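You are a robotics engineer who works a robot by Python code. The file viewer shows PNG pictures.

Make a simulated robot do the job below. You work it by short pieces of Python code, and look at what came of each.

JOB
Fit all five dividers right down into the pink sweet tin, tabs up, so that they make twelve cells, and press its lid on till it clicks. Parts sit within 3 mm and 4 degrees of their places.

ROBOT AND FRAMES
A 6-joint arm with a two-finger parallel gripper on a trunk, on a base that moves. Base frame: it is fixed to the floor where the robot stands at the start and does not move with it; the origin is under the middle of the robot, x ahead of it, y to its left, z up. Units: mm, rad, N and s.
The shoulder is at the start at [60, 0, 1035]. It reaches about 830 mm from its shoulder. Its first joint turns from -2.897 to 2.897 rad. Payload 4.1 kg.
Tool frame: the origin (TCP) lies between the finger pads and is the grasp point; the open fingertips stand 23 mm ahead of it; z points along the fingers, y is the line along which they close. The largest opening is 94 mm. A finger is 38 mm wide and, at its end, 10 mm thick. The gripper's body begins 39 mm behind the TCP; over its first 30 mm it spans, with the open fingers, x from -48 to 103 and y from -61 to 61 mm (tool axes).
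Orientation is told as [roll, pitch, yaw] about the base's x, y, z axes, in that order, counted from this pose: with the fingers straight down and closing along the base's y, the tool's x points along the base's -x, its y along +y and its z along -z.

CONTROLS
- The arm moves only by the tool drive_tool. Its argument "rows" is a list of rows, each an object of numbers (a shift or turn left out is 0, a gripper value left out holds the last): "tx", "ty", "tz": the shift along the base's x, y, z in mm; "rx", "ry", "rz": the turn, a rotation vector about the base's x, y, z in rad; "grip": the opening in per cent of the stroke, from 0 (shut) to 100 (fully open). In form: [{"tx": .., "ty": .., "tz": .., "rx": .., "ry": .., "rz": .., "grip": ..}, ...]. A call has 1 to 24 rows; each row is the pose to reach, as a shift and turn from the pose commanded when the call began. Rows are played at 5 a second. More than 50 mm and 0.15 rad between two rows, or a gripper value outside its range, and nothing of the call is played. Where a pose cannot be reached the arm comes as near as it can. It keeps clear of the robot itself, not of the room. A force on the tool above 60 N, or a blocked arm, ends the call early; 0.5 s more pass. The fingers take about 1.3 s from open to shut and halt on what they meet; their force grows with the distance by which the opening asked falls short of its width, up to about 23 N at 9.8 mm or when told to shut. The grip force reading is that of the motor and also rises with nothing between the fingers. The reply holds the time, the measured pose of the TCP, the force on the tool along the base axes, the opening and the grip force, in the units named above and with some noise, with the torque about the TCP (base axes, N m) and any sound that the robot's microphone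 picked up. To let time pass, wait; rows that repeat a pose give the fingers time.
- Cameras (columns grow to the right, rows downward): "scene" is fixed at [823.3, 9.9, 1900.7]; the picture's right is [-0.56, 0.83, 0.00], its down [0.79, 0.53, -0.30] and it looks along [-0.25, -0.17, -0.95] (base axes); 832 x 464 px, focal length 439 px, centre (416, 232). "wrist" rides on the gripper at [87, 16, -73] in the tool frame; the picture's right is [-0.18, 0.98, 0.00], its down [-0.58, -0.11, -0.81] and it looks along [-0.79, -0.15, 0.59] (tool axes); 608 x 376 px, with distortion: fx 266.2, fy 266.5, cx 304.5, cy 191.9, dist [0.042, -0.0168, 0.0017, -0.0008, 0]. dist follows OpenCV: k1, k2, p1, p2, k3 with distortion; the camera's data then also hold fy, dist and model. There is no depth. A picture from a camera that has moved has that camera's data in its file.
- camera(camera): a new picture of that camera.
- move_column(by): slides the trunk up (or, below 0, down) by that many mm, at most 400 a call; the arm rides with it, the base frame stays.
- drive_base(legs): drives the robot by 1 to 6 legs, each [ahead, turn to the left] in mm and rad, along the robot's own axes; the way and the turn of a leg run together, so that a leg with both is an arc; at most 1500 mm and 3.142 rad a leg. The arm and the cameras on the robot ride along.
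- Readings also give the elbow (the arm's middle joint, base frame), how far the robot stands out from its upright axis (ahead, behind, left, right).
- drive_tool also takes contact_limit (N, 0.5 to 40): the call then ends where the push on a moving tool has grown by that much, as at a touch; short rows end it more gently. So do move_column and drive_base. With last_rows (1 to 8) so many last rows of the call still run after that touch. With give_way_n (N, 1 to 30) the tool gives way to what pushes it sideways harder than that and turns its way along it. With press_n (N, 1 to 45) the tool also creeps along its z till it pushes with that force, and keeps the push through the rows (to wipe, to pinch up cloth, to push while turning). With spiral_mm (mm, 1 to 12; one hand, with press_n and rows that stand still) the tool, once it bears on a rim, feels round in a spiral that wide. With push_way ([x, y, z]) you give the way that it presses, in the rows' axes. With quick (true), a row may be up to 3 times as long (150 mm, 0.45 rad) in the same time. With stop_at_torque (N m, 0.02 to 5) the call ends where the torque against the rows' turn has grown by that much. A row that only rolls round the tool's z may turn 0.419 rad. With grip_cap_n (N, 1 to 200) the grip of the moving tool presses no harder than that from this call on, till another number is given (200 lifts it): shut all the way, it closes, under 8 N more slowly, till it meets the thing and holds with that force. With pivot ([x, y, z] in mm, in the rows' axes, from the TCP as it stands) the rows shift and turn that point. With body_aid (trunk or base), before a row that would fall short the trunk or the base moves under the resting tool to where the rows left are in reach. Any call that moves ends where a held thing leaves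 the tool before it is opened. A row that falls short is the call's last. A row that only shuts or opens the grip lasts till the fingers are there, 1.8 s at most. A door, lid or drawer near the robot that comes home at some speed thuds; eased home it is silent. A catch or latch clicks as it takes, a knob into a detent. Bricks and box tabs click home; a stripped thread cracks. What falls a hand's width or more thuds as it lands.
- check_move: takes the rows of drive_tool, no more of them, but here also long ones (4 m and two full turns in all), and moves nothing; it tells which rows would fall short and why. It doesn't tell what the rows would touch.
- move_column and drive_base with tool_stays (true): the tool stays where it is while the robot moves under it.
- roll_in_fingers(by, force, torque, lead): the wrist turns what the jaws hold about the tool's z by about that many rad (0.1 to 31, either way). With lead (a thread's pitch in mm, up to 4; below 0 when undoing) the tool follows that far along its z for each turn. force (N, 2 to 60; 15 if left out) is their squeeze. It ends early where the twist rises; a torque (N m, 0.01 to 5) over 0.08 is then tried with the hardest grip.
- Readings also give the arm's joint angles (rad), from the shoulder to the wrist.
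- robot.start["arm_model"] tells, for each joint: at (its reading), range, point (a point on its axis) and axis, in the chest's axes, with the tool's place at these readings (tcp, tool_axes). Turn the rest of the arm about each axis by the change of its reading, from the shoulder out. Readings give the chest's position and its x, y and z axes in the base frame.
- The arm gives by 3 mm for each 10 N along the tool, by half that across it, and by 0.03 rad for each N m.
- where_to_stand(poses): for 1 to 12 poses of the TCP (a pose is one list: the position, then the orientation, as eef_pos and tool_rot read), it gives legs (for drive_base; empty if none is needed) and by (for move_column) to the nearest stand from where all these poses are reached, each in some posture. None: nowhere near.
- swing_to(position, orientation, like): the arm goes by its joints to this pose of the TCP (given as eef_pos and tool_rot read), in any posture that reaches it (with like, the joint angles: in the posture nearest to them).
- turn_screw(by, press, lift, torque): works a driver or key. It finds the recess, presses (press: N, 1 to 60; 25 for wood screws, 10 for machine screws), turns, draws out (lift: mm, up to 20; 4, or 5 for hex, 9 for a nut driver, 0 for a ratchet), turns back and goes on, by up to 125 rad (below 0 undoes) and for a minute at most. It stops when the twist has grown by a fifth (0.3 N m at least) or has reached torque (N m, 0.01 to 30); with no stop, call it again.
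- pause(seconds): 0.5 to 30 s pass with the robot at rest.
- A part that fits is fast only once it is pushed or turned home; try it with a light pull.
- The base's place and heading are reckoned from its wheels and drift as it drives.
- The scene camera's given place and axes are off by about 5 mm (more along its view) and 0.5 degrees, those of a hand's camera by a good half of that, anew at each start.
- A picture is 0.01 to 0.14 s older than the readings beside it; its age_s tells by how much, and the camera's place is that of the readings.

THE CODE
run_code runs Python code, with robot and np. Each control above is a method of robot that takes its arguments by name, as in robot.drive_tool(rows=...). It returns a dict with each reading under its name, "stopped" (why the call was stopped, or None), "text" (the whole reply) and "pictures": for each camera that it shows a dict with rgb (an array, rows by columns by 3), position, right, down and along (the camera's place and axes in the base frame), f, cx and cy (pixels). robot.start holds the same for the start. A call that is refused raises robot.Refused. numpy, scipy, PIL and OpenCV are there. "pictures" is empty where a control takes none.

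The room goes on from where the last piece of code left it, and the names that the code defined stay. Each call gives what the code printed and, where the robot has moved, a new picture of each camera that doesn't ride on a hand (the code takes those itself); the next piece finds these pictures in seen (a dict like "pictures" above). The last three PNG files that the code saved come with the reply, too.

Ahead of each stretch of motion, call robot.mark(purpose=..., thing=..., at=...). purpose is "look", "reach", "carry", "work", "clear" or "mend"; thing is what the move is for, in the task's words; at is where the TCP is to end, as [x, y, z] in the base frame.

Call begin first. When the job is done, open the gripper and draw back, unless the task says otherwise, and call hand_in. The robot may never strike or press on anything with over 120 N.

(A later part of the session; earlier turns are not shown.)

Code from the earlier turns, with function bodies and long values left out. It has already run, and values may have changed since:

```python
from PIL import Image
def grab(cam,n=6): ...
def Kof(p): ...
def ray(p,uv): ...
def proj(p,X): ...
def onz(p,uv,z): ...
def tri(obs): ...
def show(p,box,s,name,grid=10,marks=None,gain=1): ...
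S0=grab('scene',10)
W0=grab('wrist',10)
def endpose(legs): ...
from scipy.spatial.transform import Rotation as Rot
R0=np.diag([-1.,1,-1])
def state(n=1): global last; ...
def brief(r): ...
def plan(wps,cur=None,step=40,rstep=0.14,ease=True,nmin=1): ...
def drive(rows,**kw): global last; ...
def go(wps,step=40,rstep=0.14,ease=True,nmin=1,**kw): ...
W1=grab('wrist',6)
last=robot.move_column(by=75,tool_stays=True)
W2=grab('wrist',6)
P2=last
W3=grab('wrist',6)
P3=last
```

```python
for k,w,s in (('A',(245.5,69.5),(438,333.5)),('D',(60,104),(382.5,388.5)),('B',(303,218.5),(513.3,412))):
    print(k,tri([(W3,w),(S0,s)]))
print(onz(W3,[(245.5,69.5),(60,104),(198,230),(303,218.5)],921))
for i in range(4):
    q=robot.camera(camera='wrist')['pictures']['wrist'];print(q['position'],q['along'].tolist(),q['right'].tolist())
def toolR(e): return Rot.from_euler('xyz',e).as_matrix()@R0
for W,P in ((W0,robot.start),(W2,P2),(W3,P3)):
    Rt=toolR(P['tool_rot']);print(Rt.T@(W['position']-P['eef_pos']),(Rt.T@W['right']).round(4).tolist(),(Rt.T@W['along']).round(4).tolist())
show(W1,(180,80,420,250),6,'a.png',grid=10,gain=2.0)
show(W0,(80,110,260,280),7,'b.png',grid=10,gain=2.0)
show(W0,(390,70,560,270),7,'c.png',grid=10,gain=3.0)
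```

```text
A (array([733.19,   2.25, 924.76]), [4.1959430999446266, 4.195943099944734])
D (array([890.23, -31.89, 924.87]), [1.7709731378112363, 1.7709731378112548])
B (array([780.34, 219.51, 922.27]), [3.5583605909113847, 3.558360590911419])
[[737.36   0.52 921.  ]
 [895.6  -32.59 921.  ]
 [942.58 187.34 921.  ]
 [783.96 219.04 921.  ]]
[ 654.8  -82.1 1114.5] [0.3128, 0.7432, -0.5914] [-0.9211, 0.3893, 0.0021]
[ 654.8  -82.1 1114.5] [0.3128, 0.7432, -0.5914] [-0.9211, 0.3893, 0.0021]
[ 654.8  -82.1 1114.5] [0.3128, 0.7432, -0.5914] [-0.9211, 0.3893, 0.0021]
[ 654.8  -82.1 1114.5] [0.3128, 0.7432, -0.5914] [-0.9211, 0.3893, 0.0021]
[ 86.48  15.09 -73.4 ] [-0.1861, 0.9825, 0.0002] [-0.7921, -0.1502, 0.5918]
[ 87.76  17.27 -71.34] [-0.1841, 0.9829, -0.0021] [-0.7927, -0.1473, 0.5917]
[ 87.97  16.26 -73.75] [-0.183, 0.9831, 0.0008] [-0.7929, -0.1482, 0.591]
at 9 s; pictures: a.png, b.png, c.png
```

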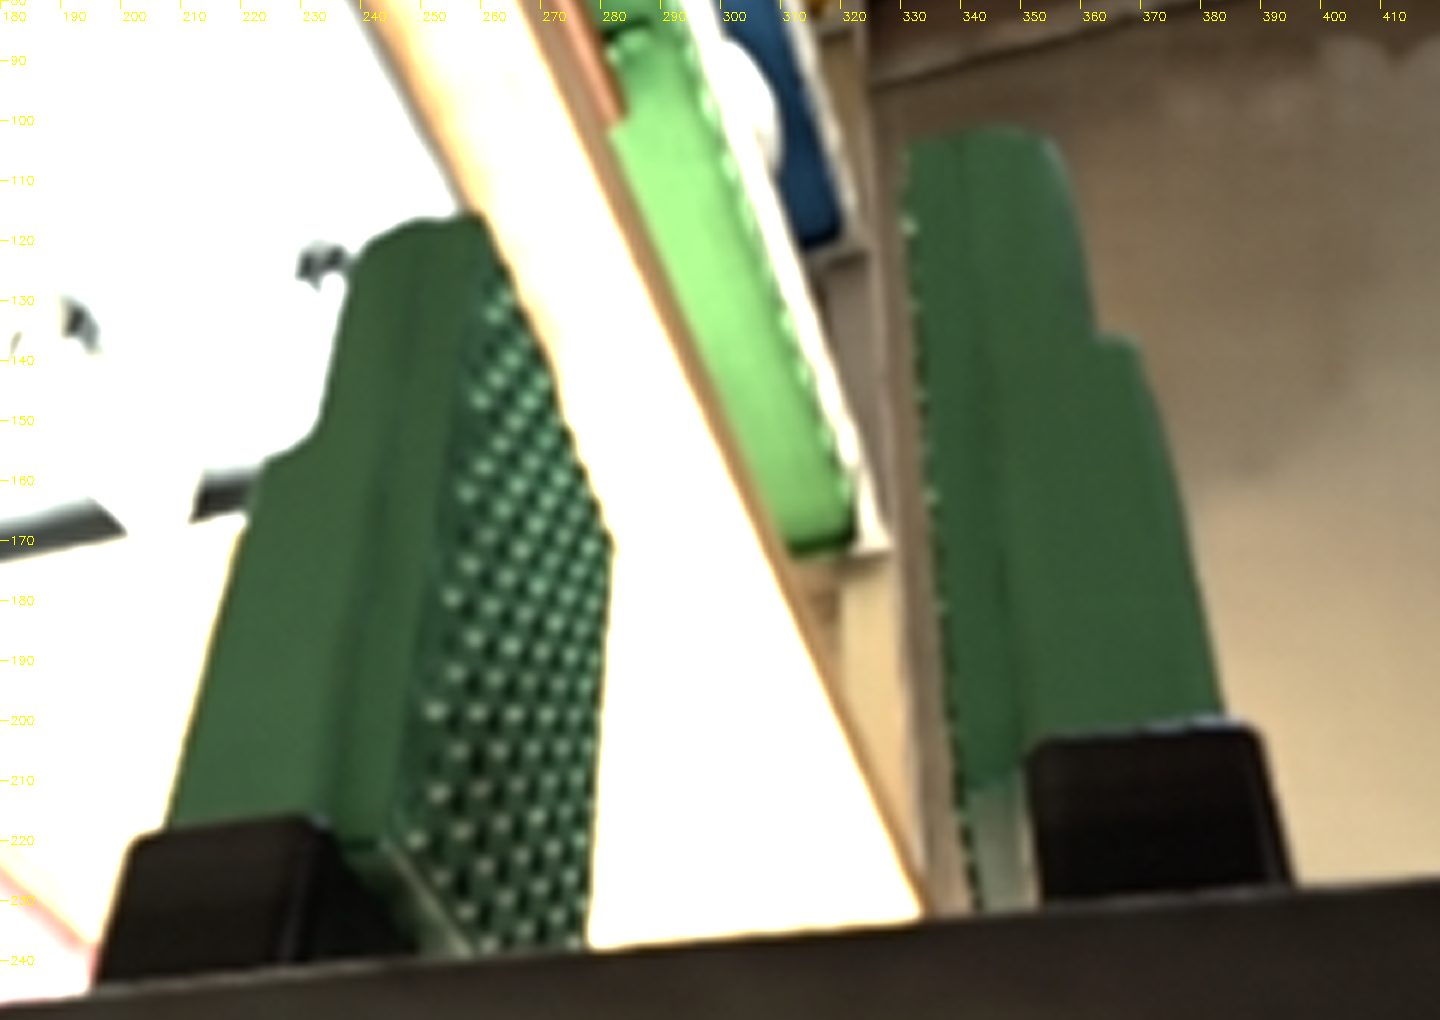

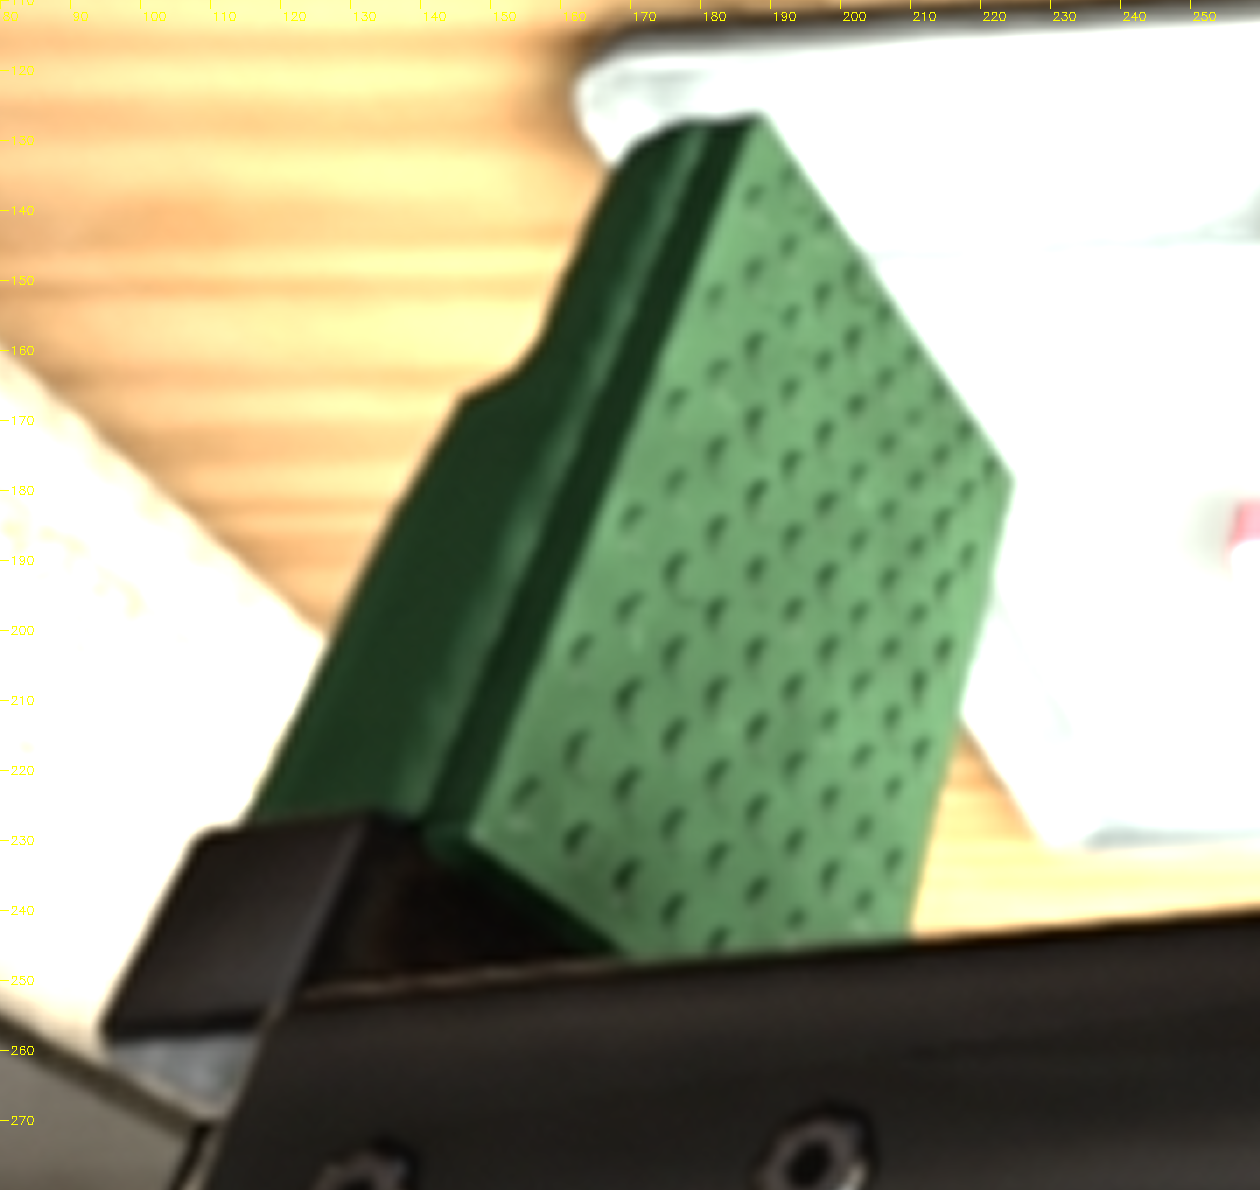

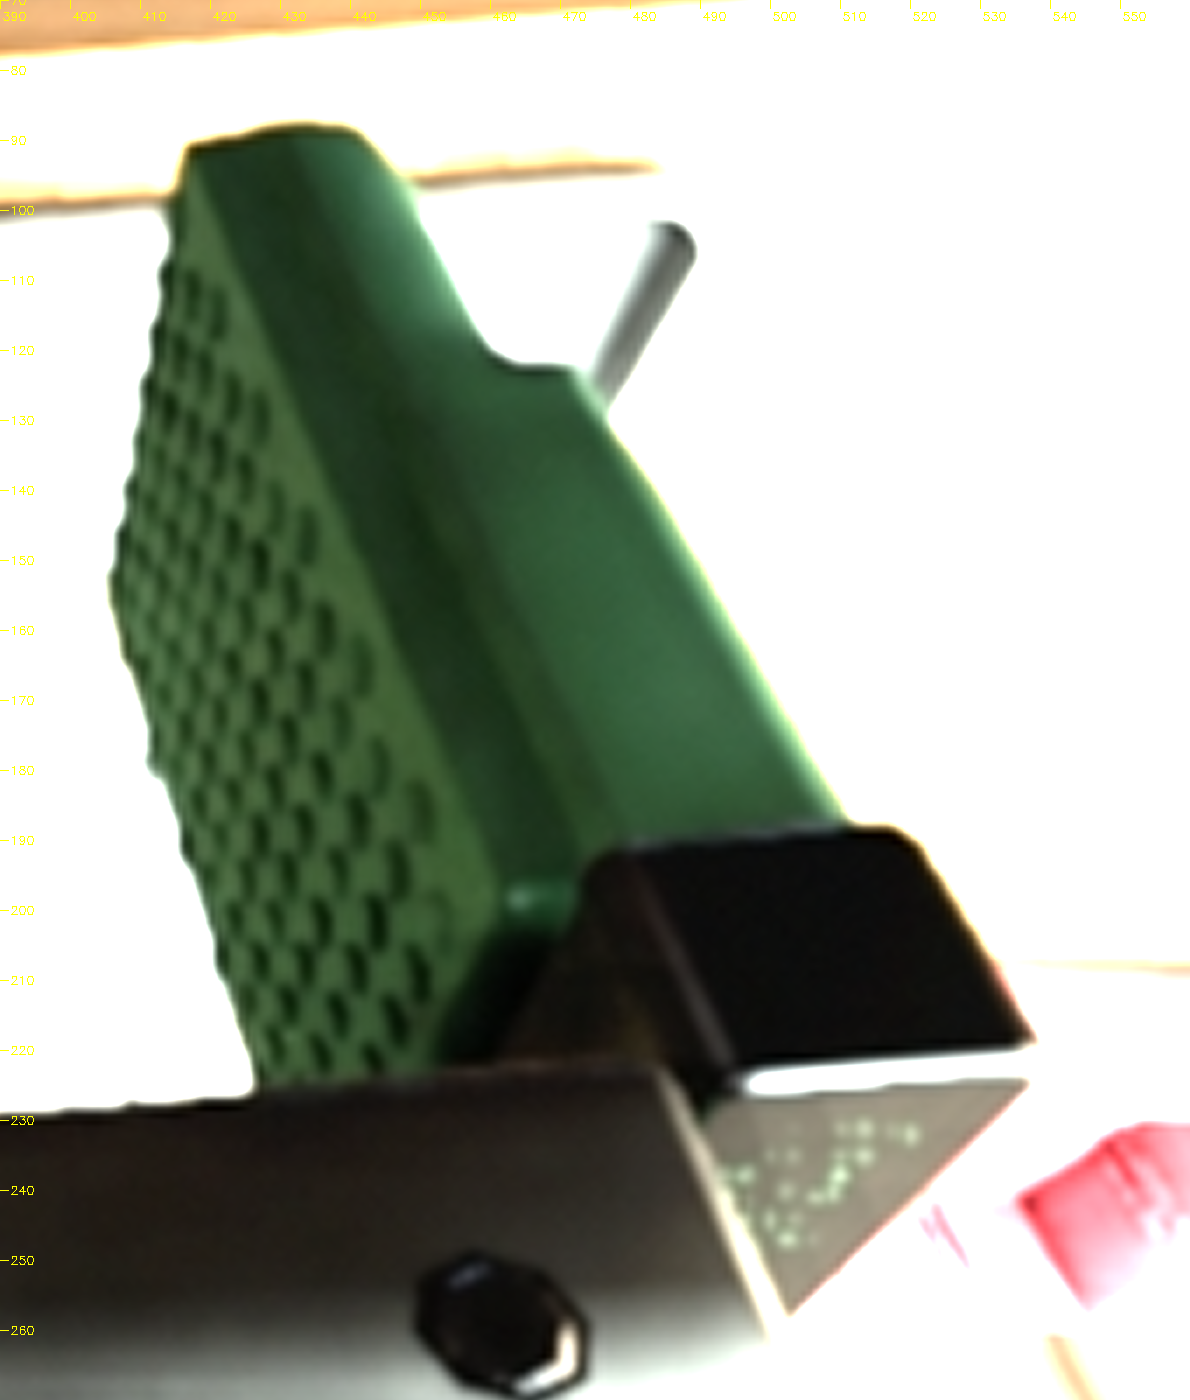

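```python
MT=np.array([87.,16.,-73.]); 
_r=np.array([-0.1845,0.9828,0.0]);_a=np.array([-0.7925,-0.1488,0.5915]);_r/=np.linalg.norm(_r);_a-=_r*(_a@_r);_a/=np.linalg.norm(_a)
MR=np.c_[_r,np.cross(_a,_r),_a]   # camera axes in tool frame (as given)
def camR(p):
    M=np.c_[p['right'],p['down'],p['along']];U,_,V=np.linalg.svd(M);return U@V
def toolof(p):
    Rt=camR(p)@MR.T;return p['position']-Rt@MT,Rt
def here(p=None):
    p=p or robot.camera(camera='wrist')['pictures']['wrist']
    t,Rt=toolof(p);return dict(eef_pos=t,tool_rot=Rot.from_matrix(Rt@R0).as_euler('xyz'))
def ph(p=None):
    h=here(p);print('here',h['eef_pos'],np.degrees(h['tool_rot']));return h
def go(wps,step=40,rstep=0.14,ease=True,nmin=1,extra=None,**kw):
    rows=plan(wps,cur=here(),step=step,rstep=rstep,ease=ease,nmin=nmin)
    if extra: rows+= [dict(rows[-1],**e) for e in extra]
    assert len(rows)<=24,len(rows)
    r=drive(rows,**kw);ph();return r
for W in (W0,W1,W2,W3): ph(W)
go([([750,92,985],78,30),([758,105,962],78,30)])
W4=grab('wrist',6);P4=last
show(W4,(0,0,400,260),3.5,'a.png',grid=20,gain=1.0)
```

```text
here [ 245.76 -322.67 1127.97] [-0.01  0.02 -0.04]
here [ 300.13 -271.87 1102.75] [ 0.05  0.03 77.95]
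here [ 398.69 -307.66 1098.43] [ 0.06  0.1  71.93]
here [ 688.8    -0.43 1041.51] [ 0.12 -0.03 77.72]
stop: None | t 10.4 pos [759.7, 106.6, 962.7] rot [0.17, 0.0, 77.64] F [1.0, 0.1, -0.6] T [-0.02, 0.02, -0.01] w 28.1 gf 0.1
    joints allow a turn about the tool's z of: [4.014, -1.745]
here [758.17 106.03 963.51] [ 0.15 -0.1  77.65]
at 11 s; pictures: scene, a.png
```

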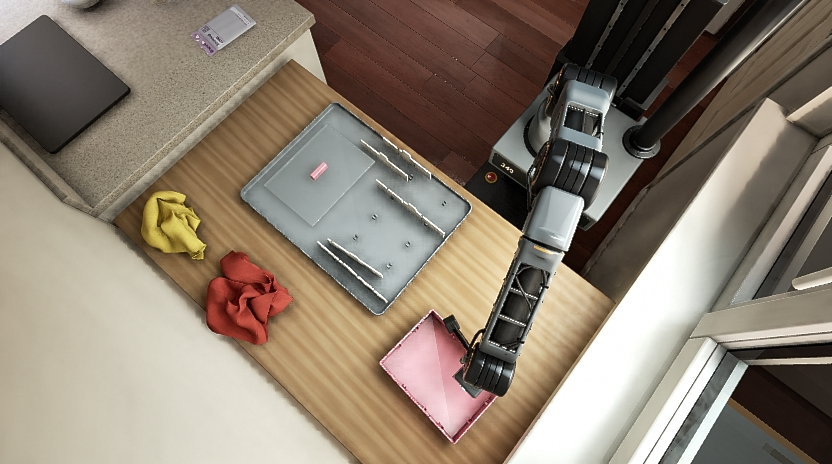

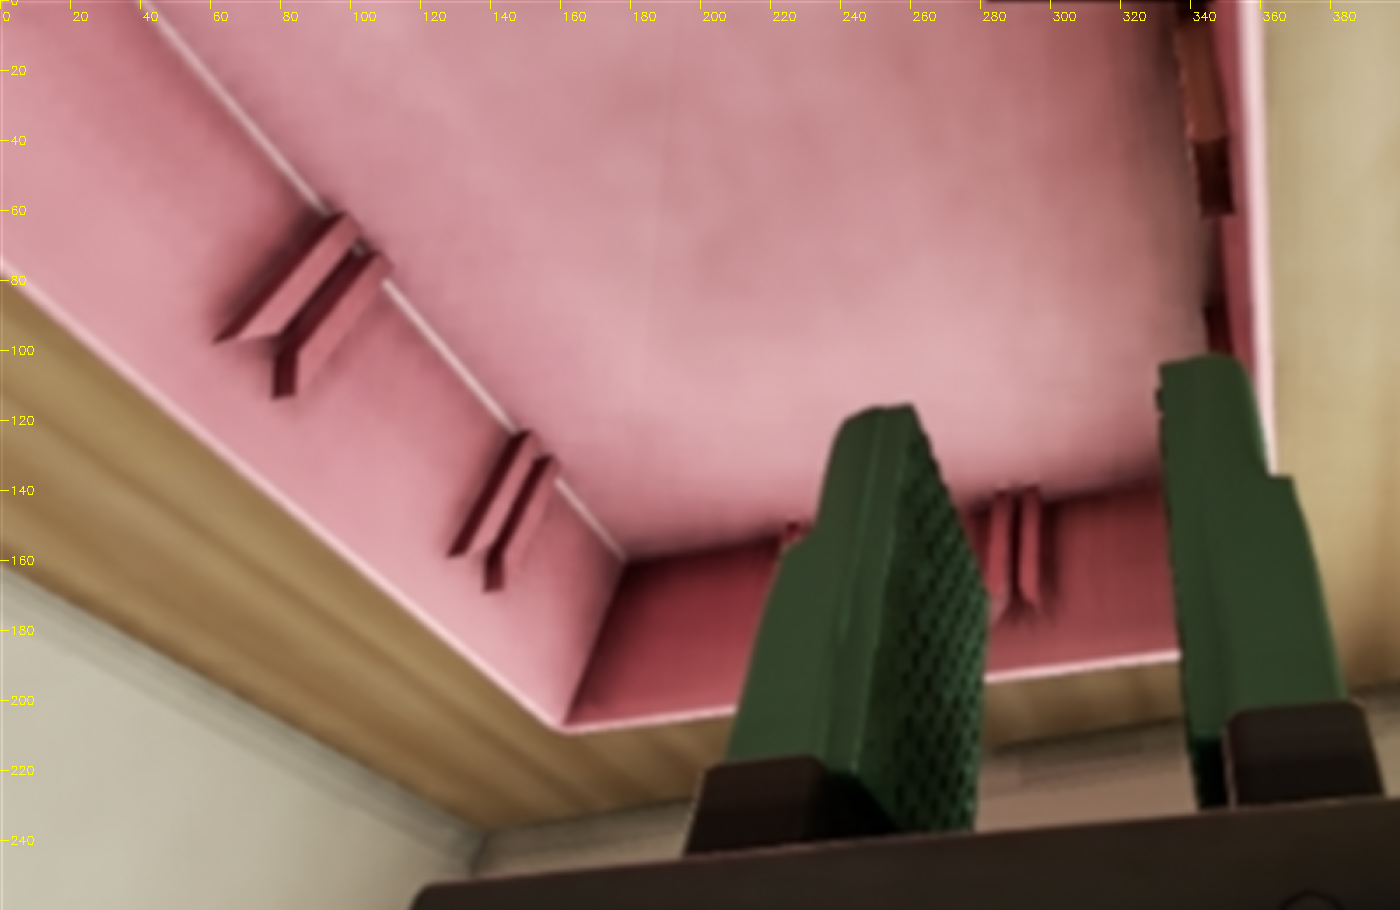

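```python
S4=grab('scene',10)
show(S4,(365,300,515,455),8,'a.png')
d=np.abs(S4['rgb']-S0['rgb']).max(2);Image.fromarray(np.clip(d*3,0,255).astype(np.uint8)).resize((1248,696)).save('b.png')
C=onz(S4,[(433,309),(379,362),(453,444)],923);print(C)
print(onz(W4,[(160,209.5),(0,73),(337,188),(361,0),(364,130)],923))
```

```text
[[691.9  -32.52 923.  ]
 [850.36 -67.13 923.  ]
 [897.42 149.5  923.  ]]
[[896.83 143.95 923.  ]
 [872.31  32.87 923.  ]
 [761.35 171.88 923.  ]
 [719.75  67.2  923.  ]
 [732.03 127.2  923.  ]]
at 11 s; pictures: a.png, b.png
```

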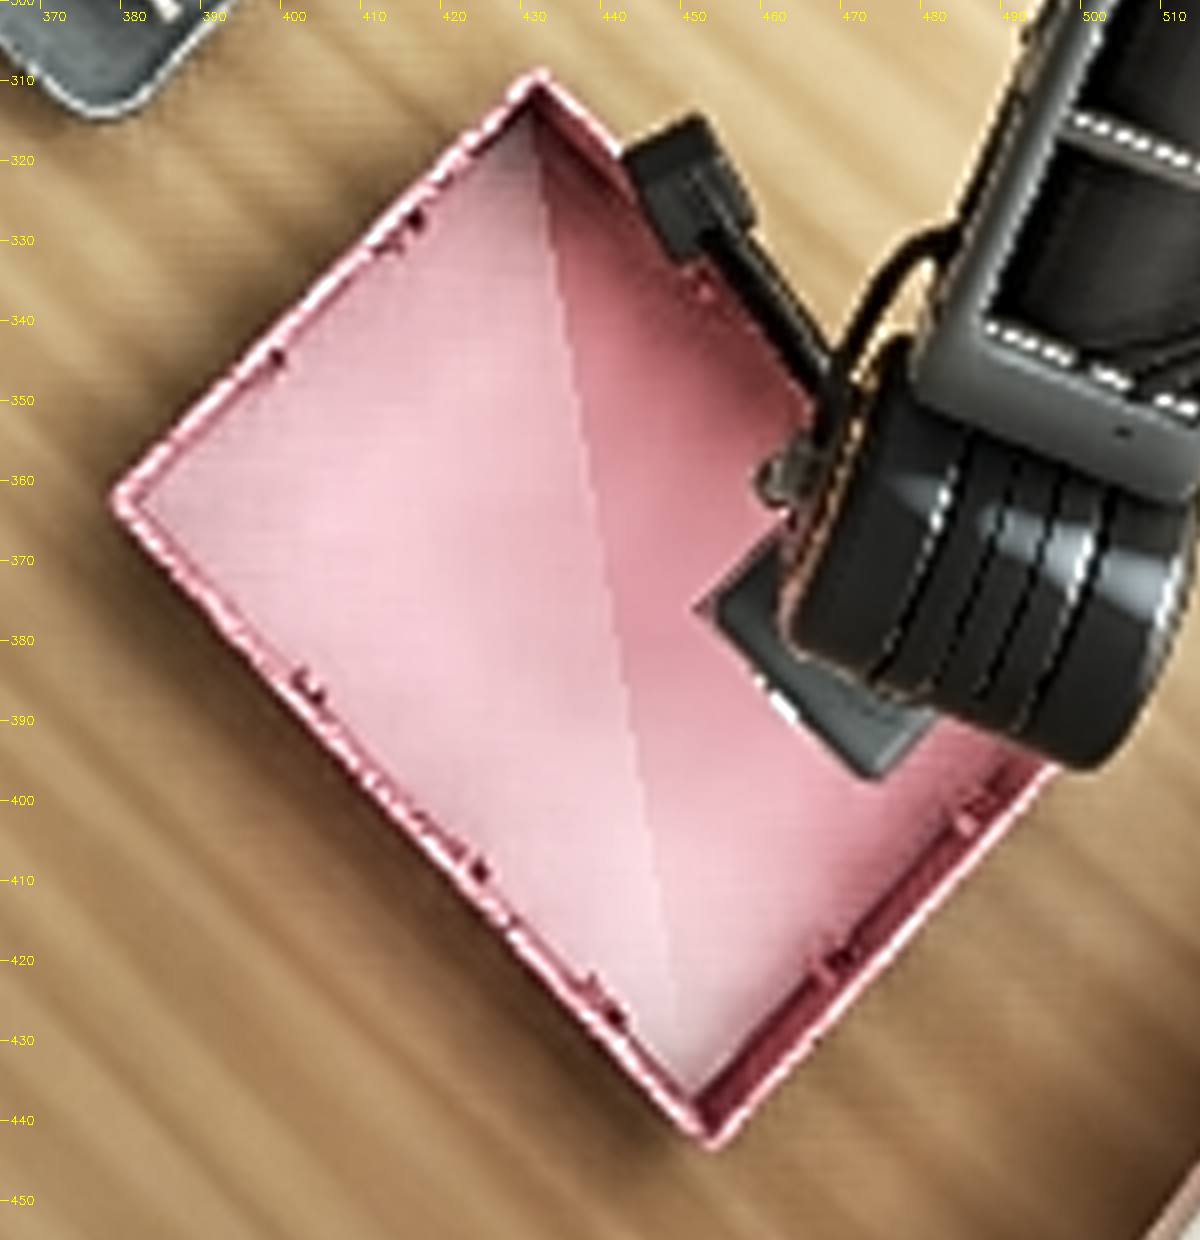

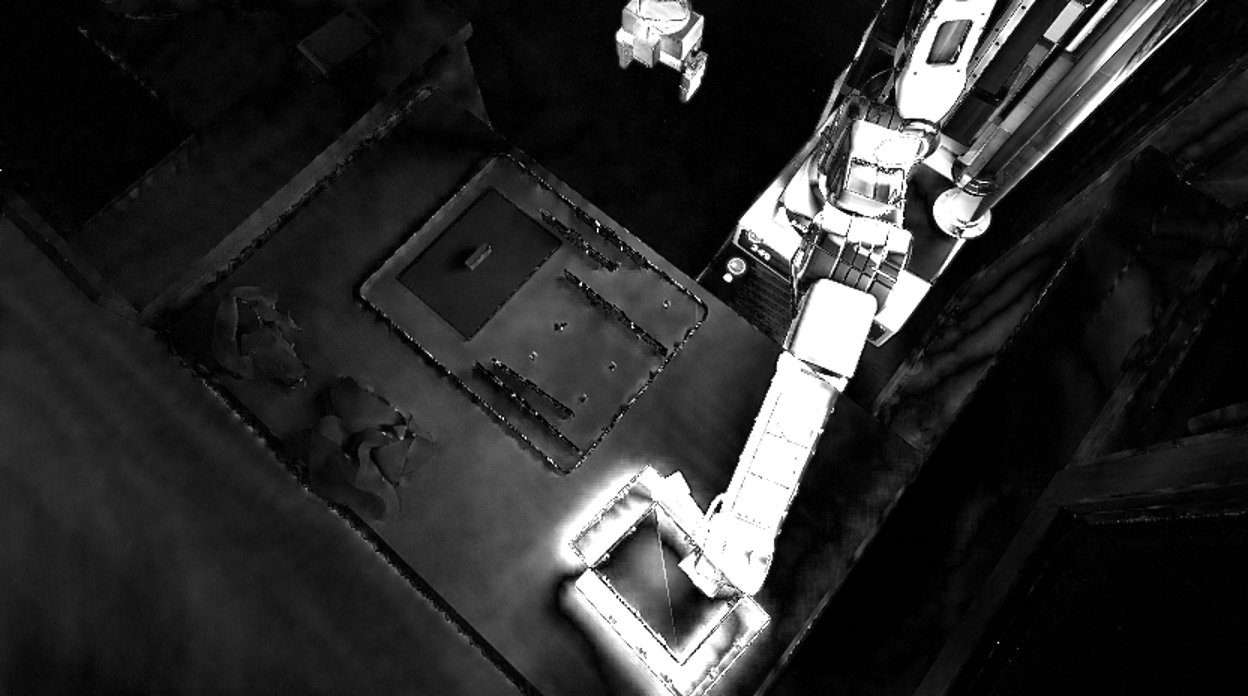

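```python
show(W4,(50,45,190,220),7,'a.png',grid=10,gain=1.1)
show(W3,(105,110,215,240),9,'b.png',grid=10,gain=1.0)
show(W2,(40,15,300,215),5.5,'c.png',grid=10,gain=1.0)
```

```text
at 11 s; pictures: a.png, b.png, c.png
```

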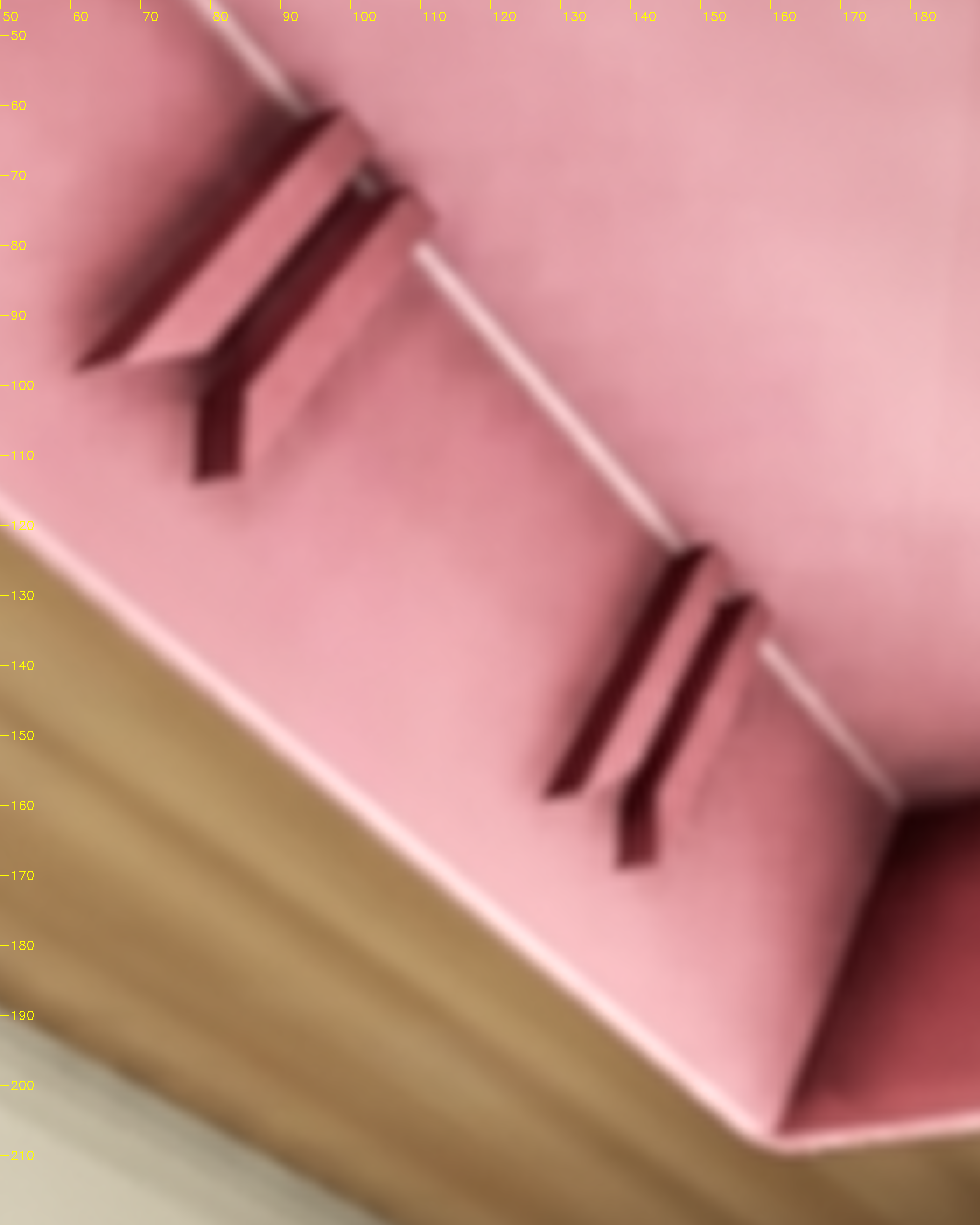

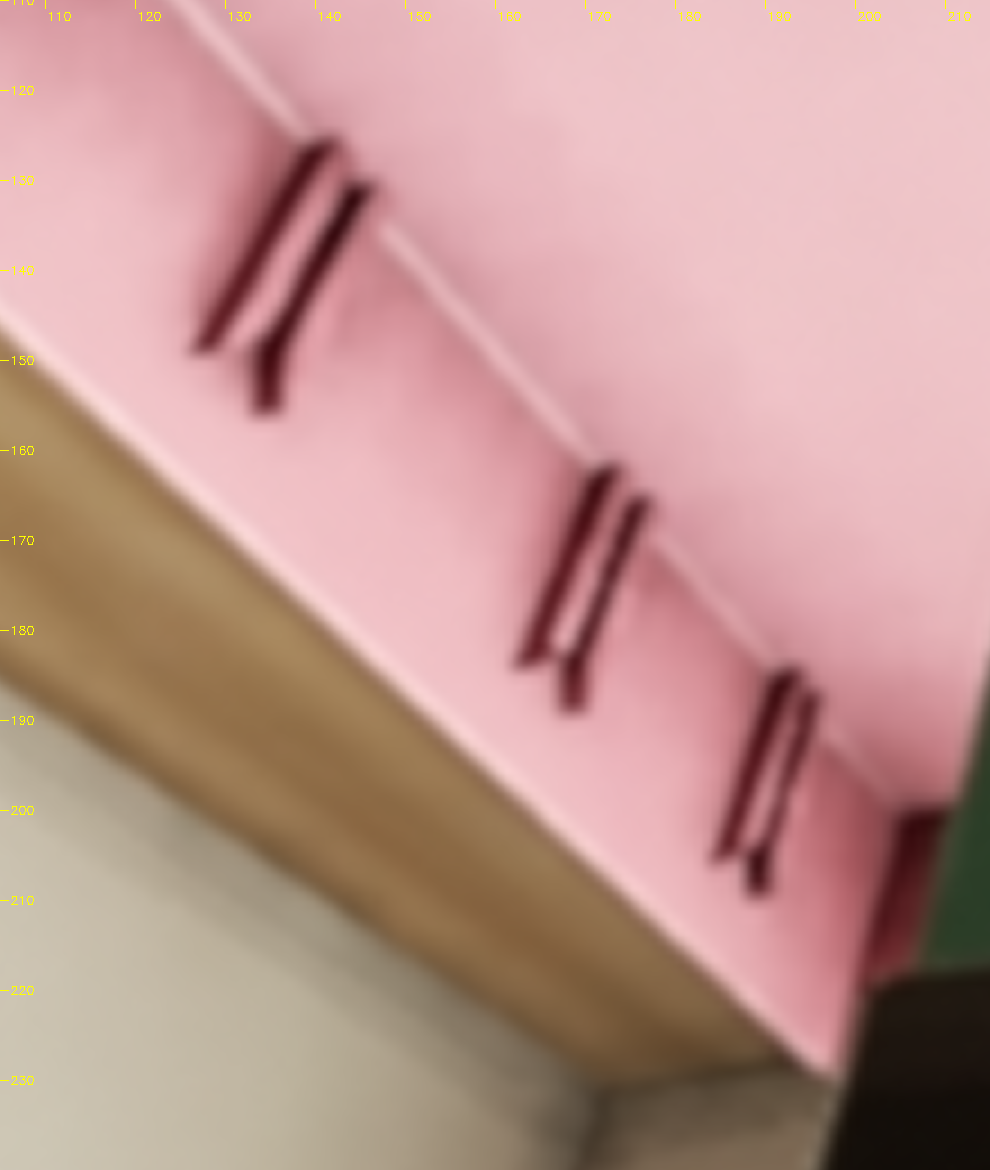

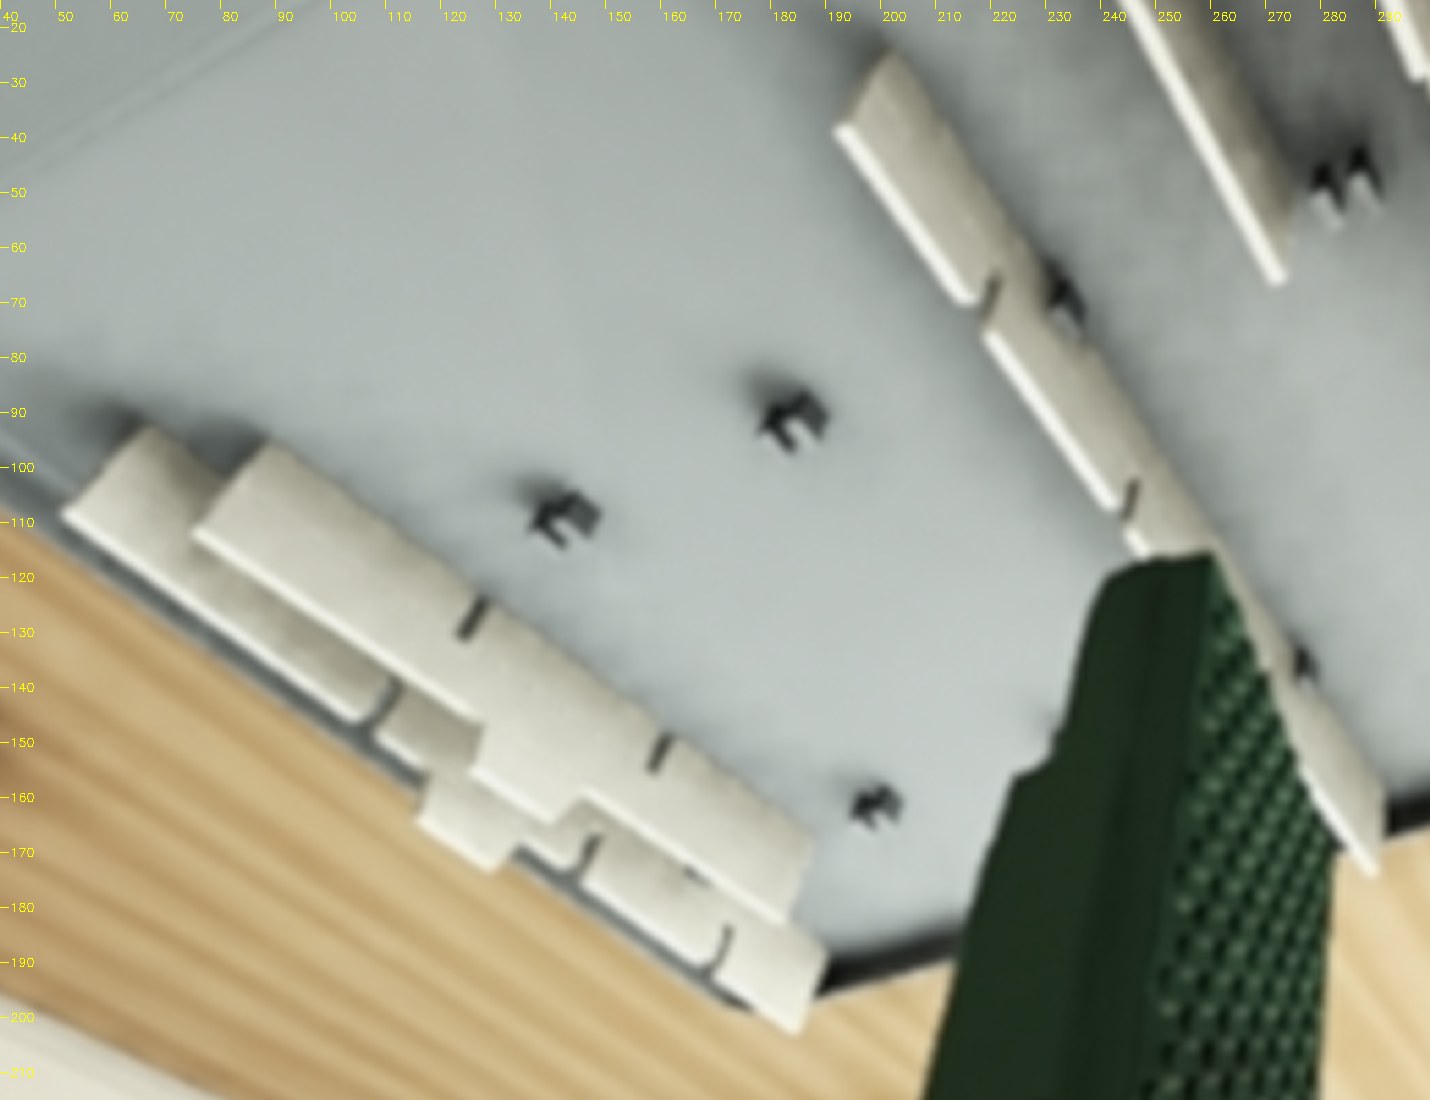

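```python
for i in range(4):
    r=robot.pause(seconds=0.5);print(r['t'],r['eef_pos'],r['tool_rot'],r['joint angles'],r['chest position'],r['force'],r['ft_torque']);ph();ph()
last=r
```

```text
11.0 [759.5, 106.4, 962.8] [0.001, -0.001, 1.355] [-0.307, 0.922, 0.0, 1.148, 0.003, 1.073, -1.152] [127.7, -7.7, 1109.1] [-0.5, 0.6, 0.6] [0.05, 0.0, 0.02]
here [758.2  106.06 963.35] [ 0.12 -0.12 77.66]
here [758.2  106.06 963.35] [ 0.12 -0.12 77.66]
11.5 [759.5, 106.4, 962.8] [0.001, -0.001, 1.355] [-0.307, 0.922, 0.0, 1.148, 0.003, 1.073, -1.152] [127.7, -7.7, 1109.1] [-0.1, 0.1, -0.4] [0.01, 0.02, -0.02]
here [758.19 106.06 963.44] [ 0.13 -0.12 77.67]
here [758.19 106.06 963.44] [ 0.13 -0.12 77.67]
12.0 [759.5, 106.4, 962.8] [0.001, -0.001, 1.355] [-0.307, 0.922, 0.0, 1.148, 0.003, 1.073, -1.152] [127.7, -7.7, 1109.1] [0.7, -0.8, -0.2] [0.0, -0.04, -0.01]
here [758.19 106.06 963.44] [ 0.13 -0.12 77.67]
here [758.19 106.06 963.44] [ 0.13 -0.12 77.67]
12.6 [759.5, 106.4, 962.8] [0.001, -0.001, 1.355] [-0.307, 0.922, 0.0, 1.148, 0.003, 1.073, -1.152] [127.7, -7.7, 1109.1] [-1.0, 0.4, 0.5] [0.0, 0.01, -0.05]
here [758.19 106.06 963.44] [ 0.13 -0.12 77.67]
here [758.19 106.06 963.44] [ 0.13 -0.12 77.67]
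at 13 s; pictures: scene
```

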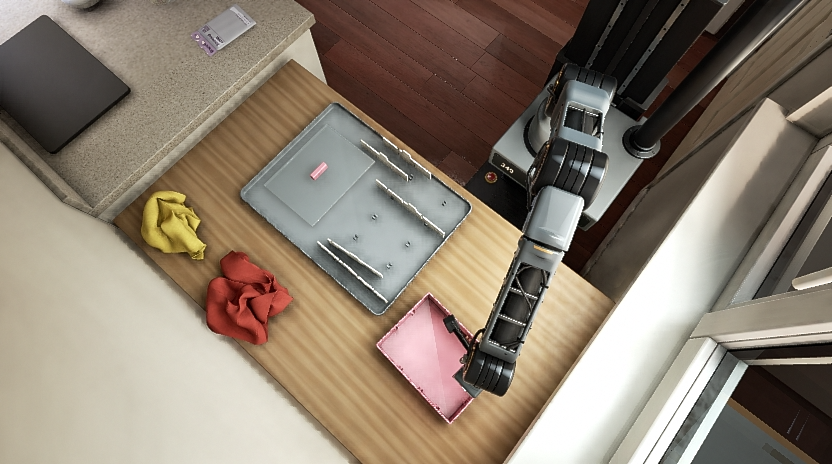

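```python
def tinmask(p):
    a=p['rgb'].astype(float);m=(a[...,0]>a[...,1]+18)&(a[...,2]>a[...,1]-4)&(a[...,0]>130)
    m[:200]=0;m[:,:300]=0;m[:,560:]=0
    return m
for i in range(3):
    s=robot.camera(camera='scene')['pictures']['scene'];m=tinmask(s);ys,xs=np.nonzero(m);print(last['t'],xs.min(),ys.min(),ys.max(),xs.mean().round(2),ys.mean().round(2))
    last=robot.pause(seconds=1.0)
s=robot.camera(camera='scene')['pictures']['scene'];m=tinmask(s);ys,xs=np.nonzero(m);print(last['t'],xs.min(),ys.min(),ys.max(),xs.mean().round(2),ys.mean().round(2))
W5=grab('wrist',8);S5=grab('scene',10)
show(W5,(0,0,450,260),3.2,'a.png',grid=20,gain=1.0)
show(S5,(365,280,515,435),8,'b.png')
```

```text
12.6 377 293 422 427.92 356.77
13.6 377 293 422 427.93 356.78
14.6 377 293 422 427.91 356.71
15.6 377 293 422 427.94 356.79
at 16 s; pictures: scene, a.png, b.png
```

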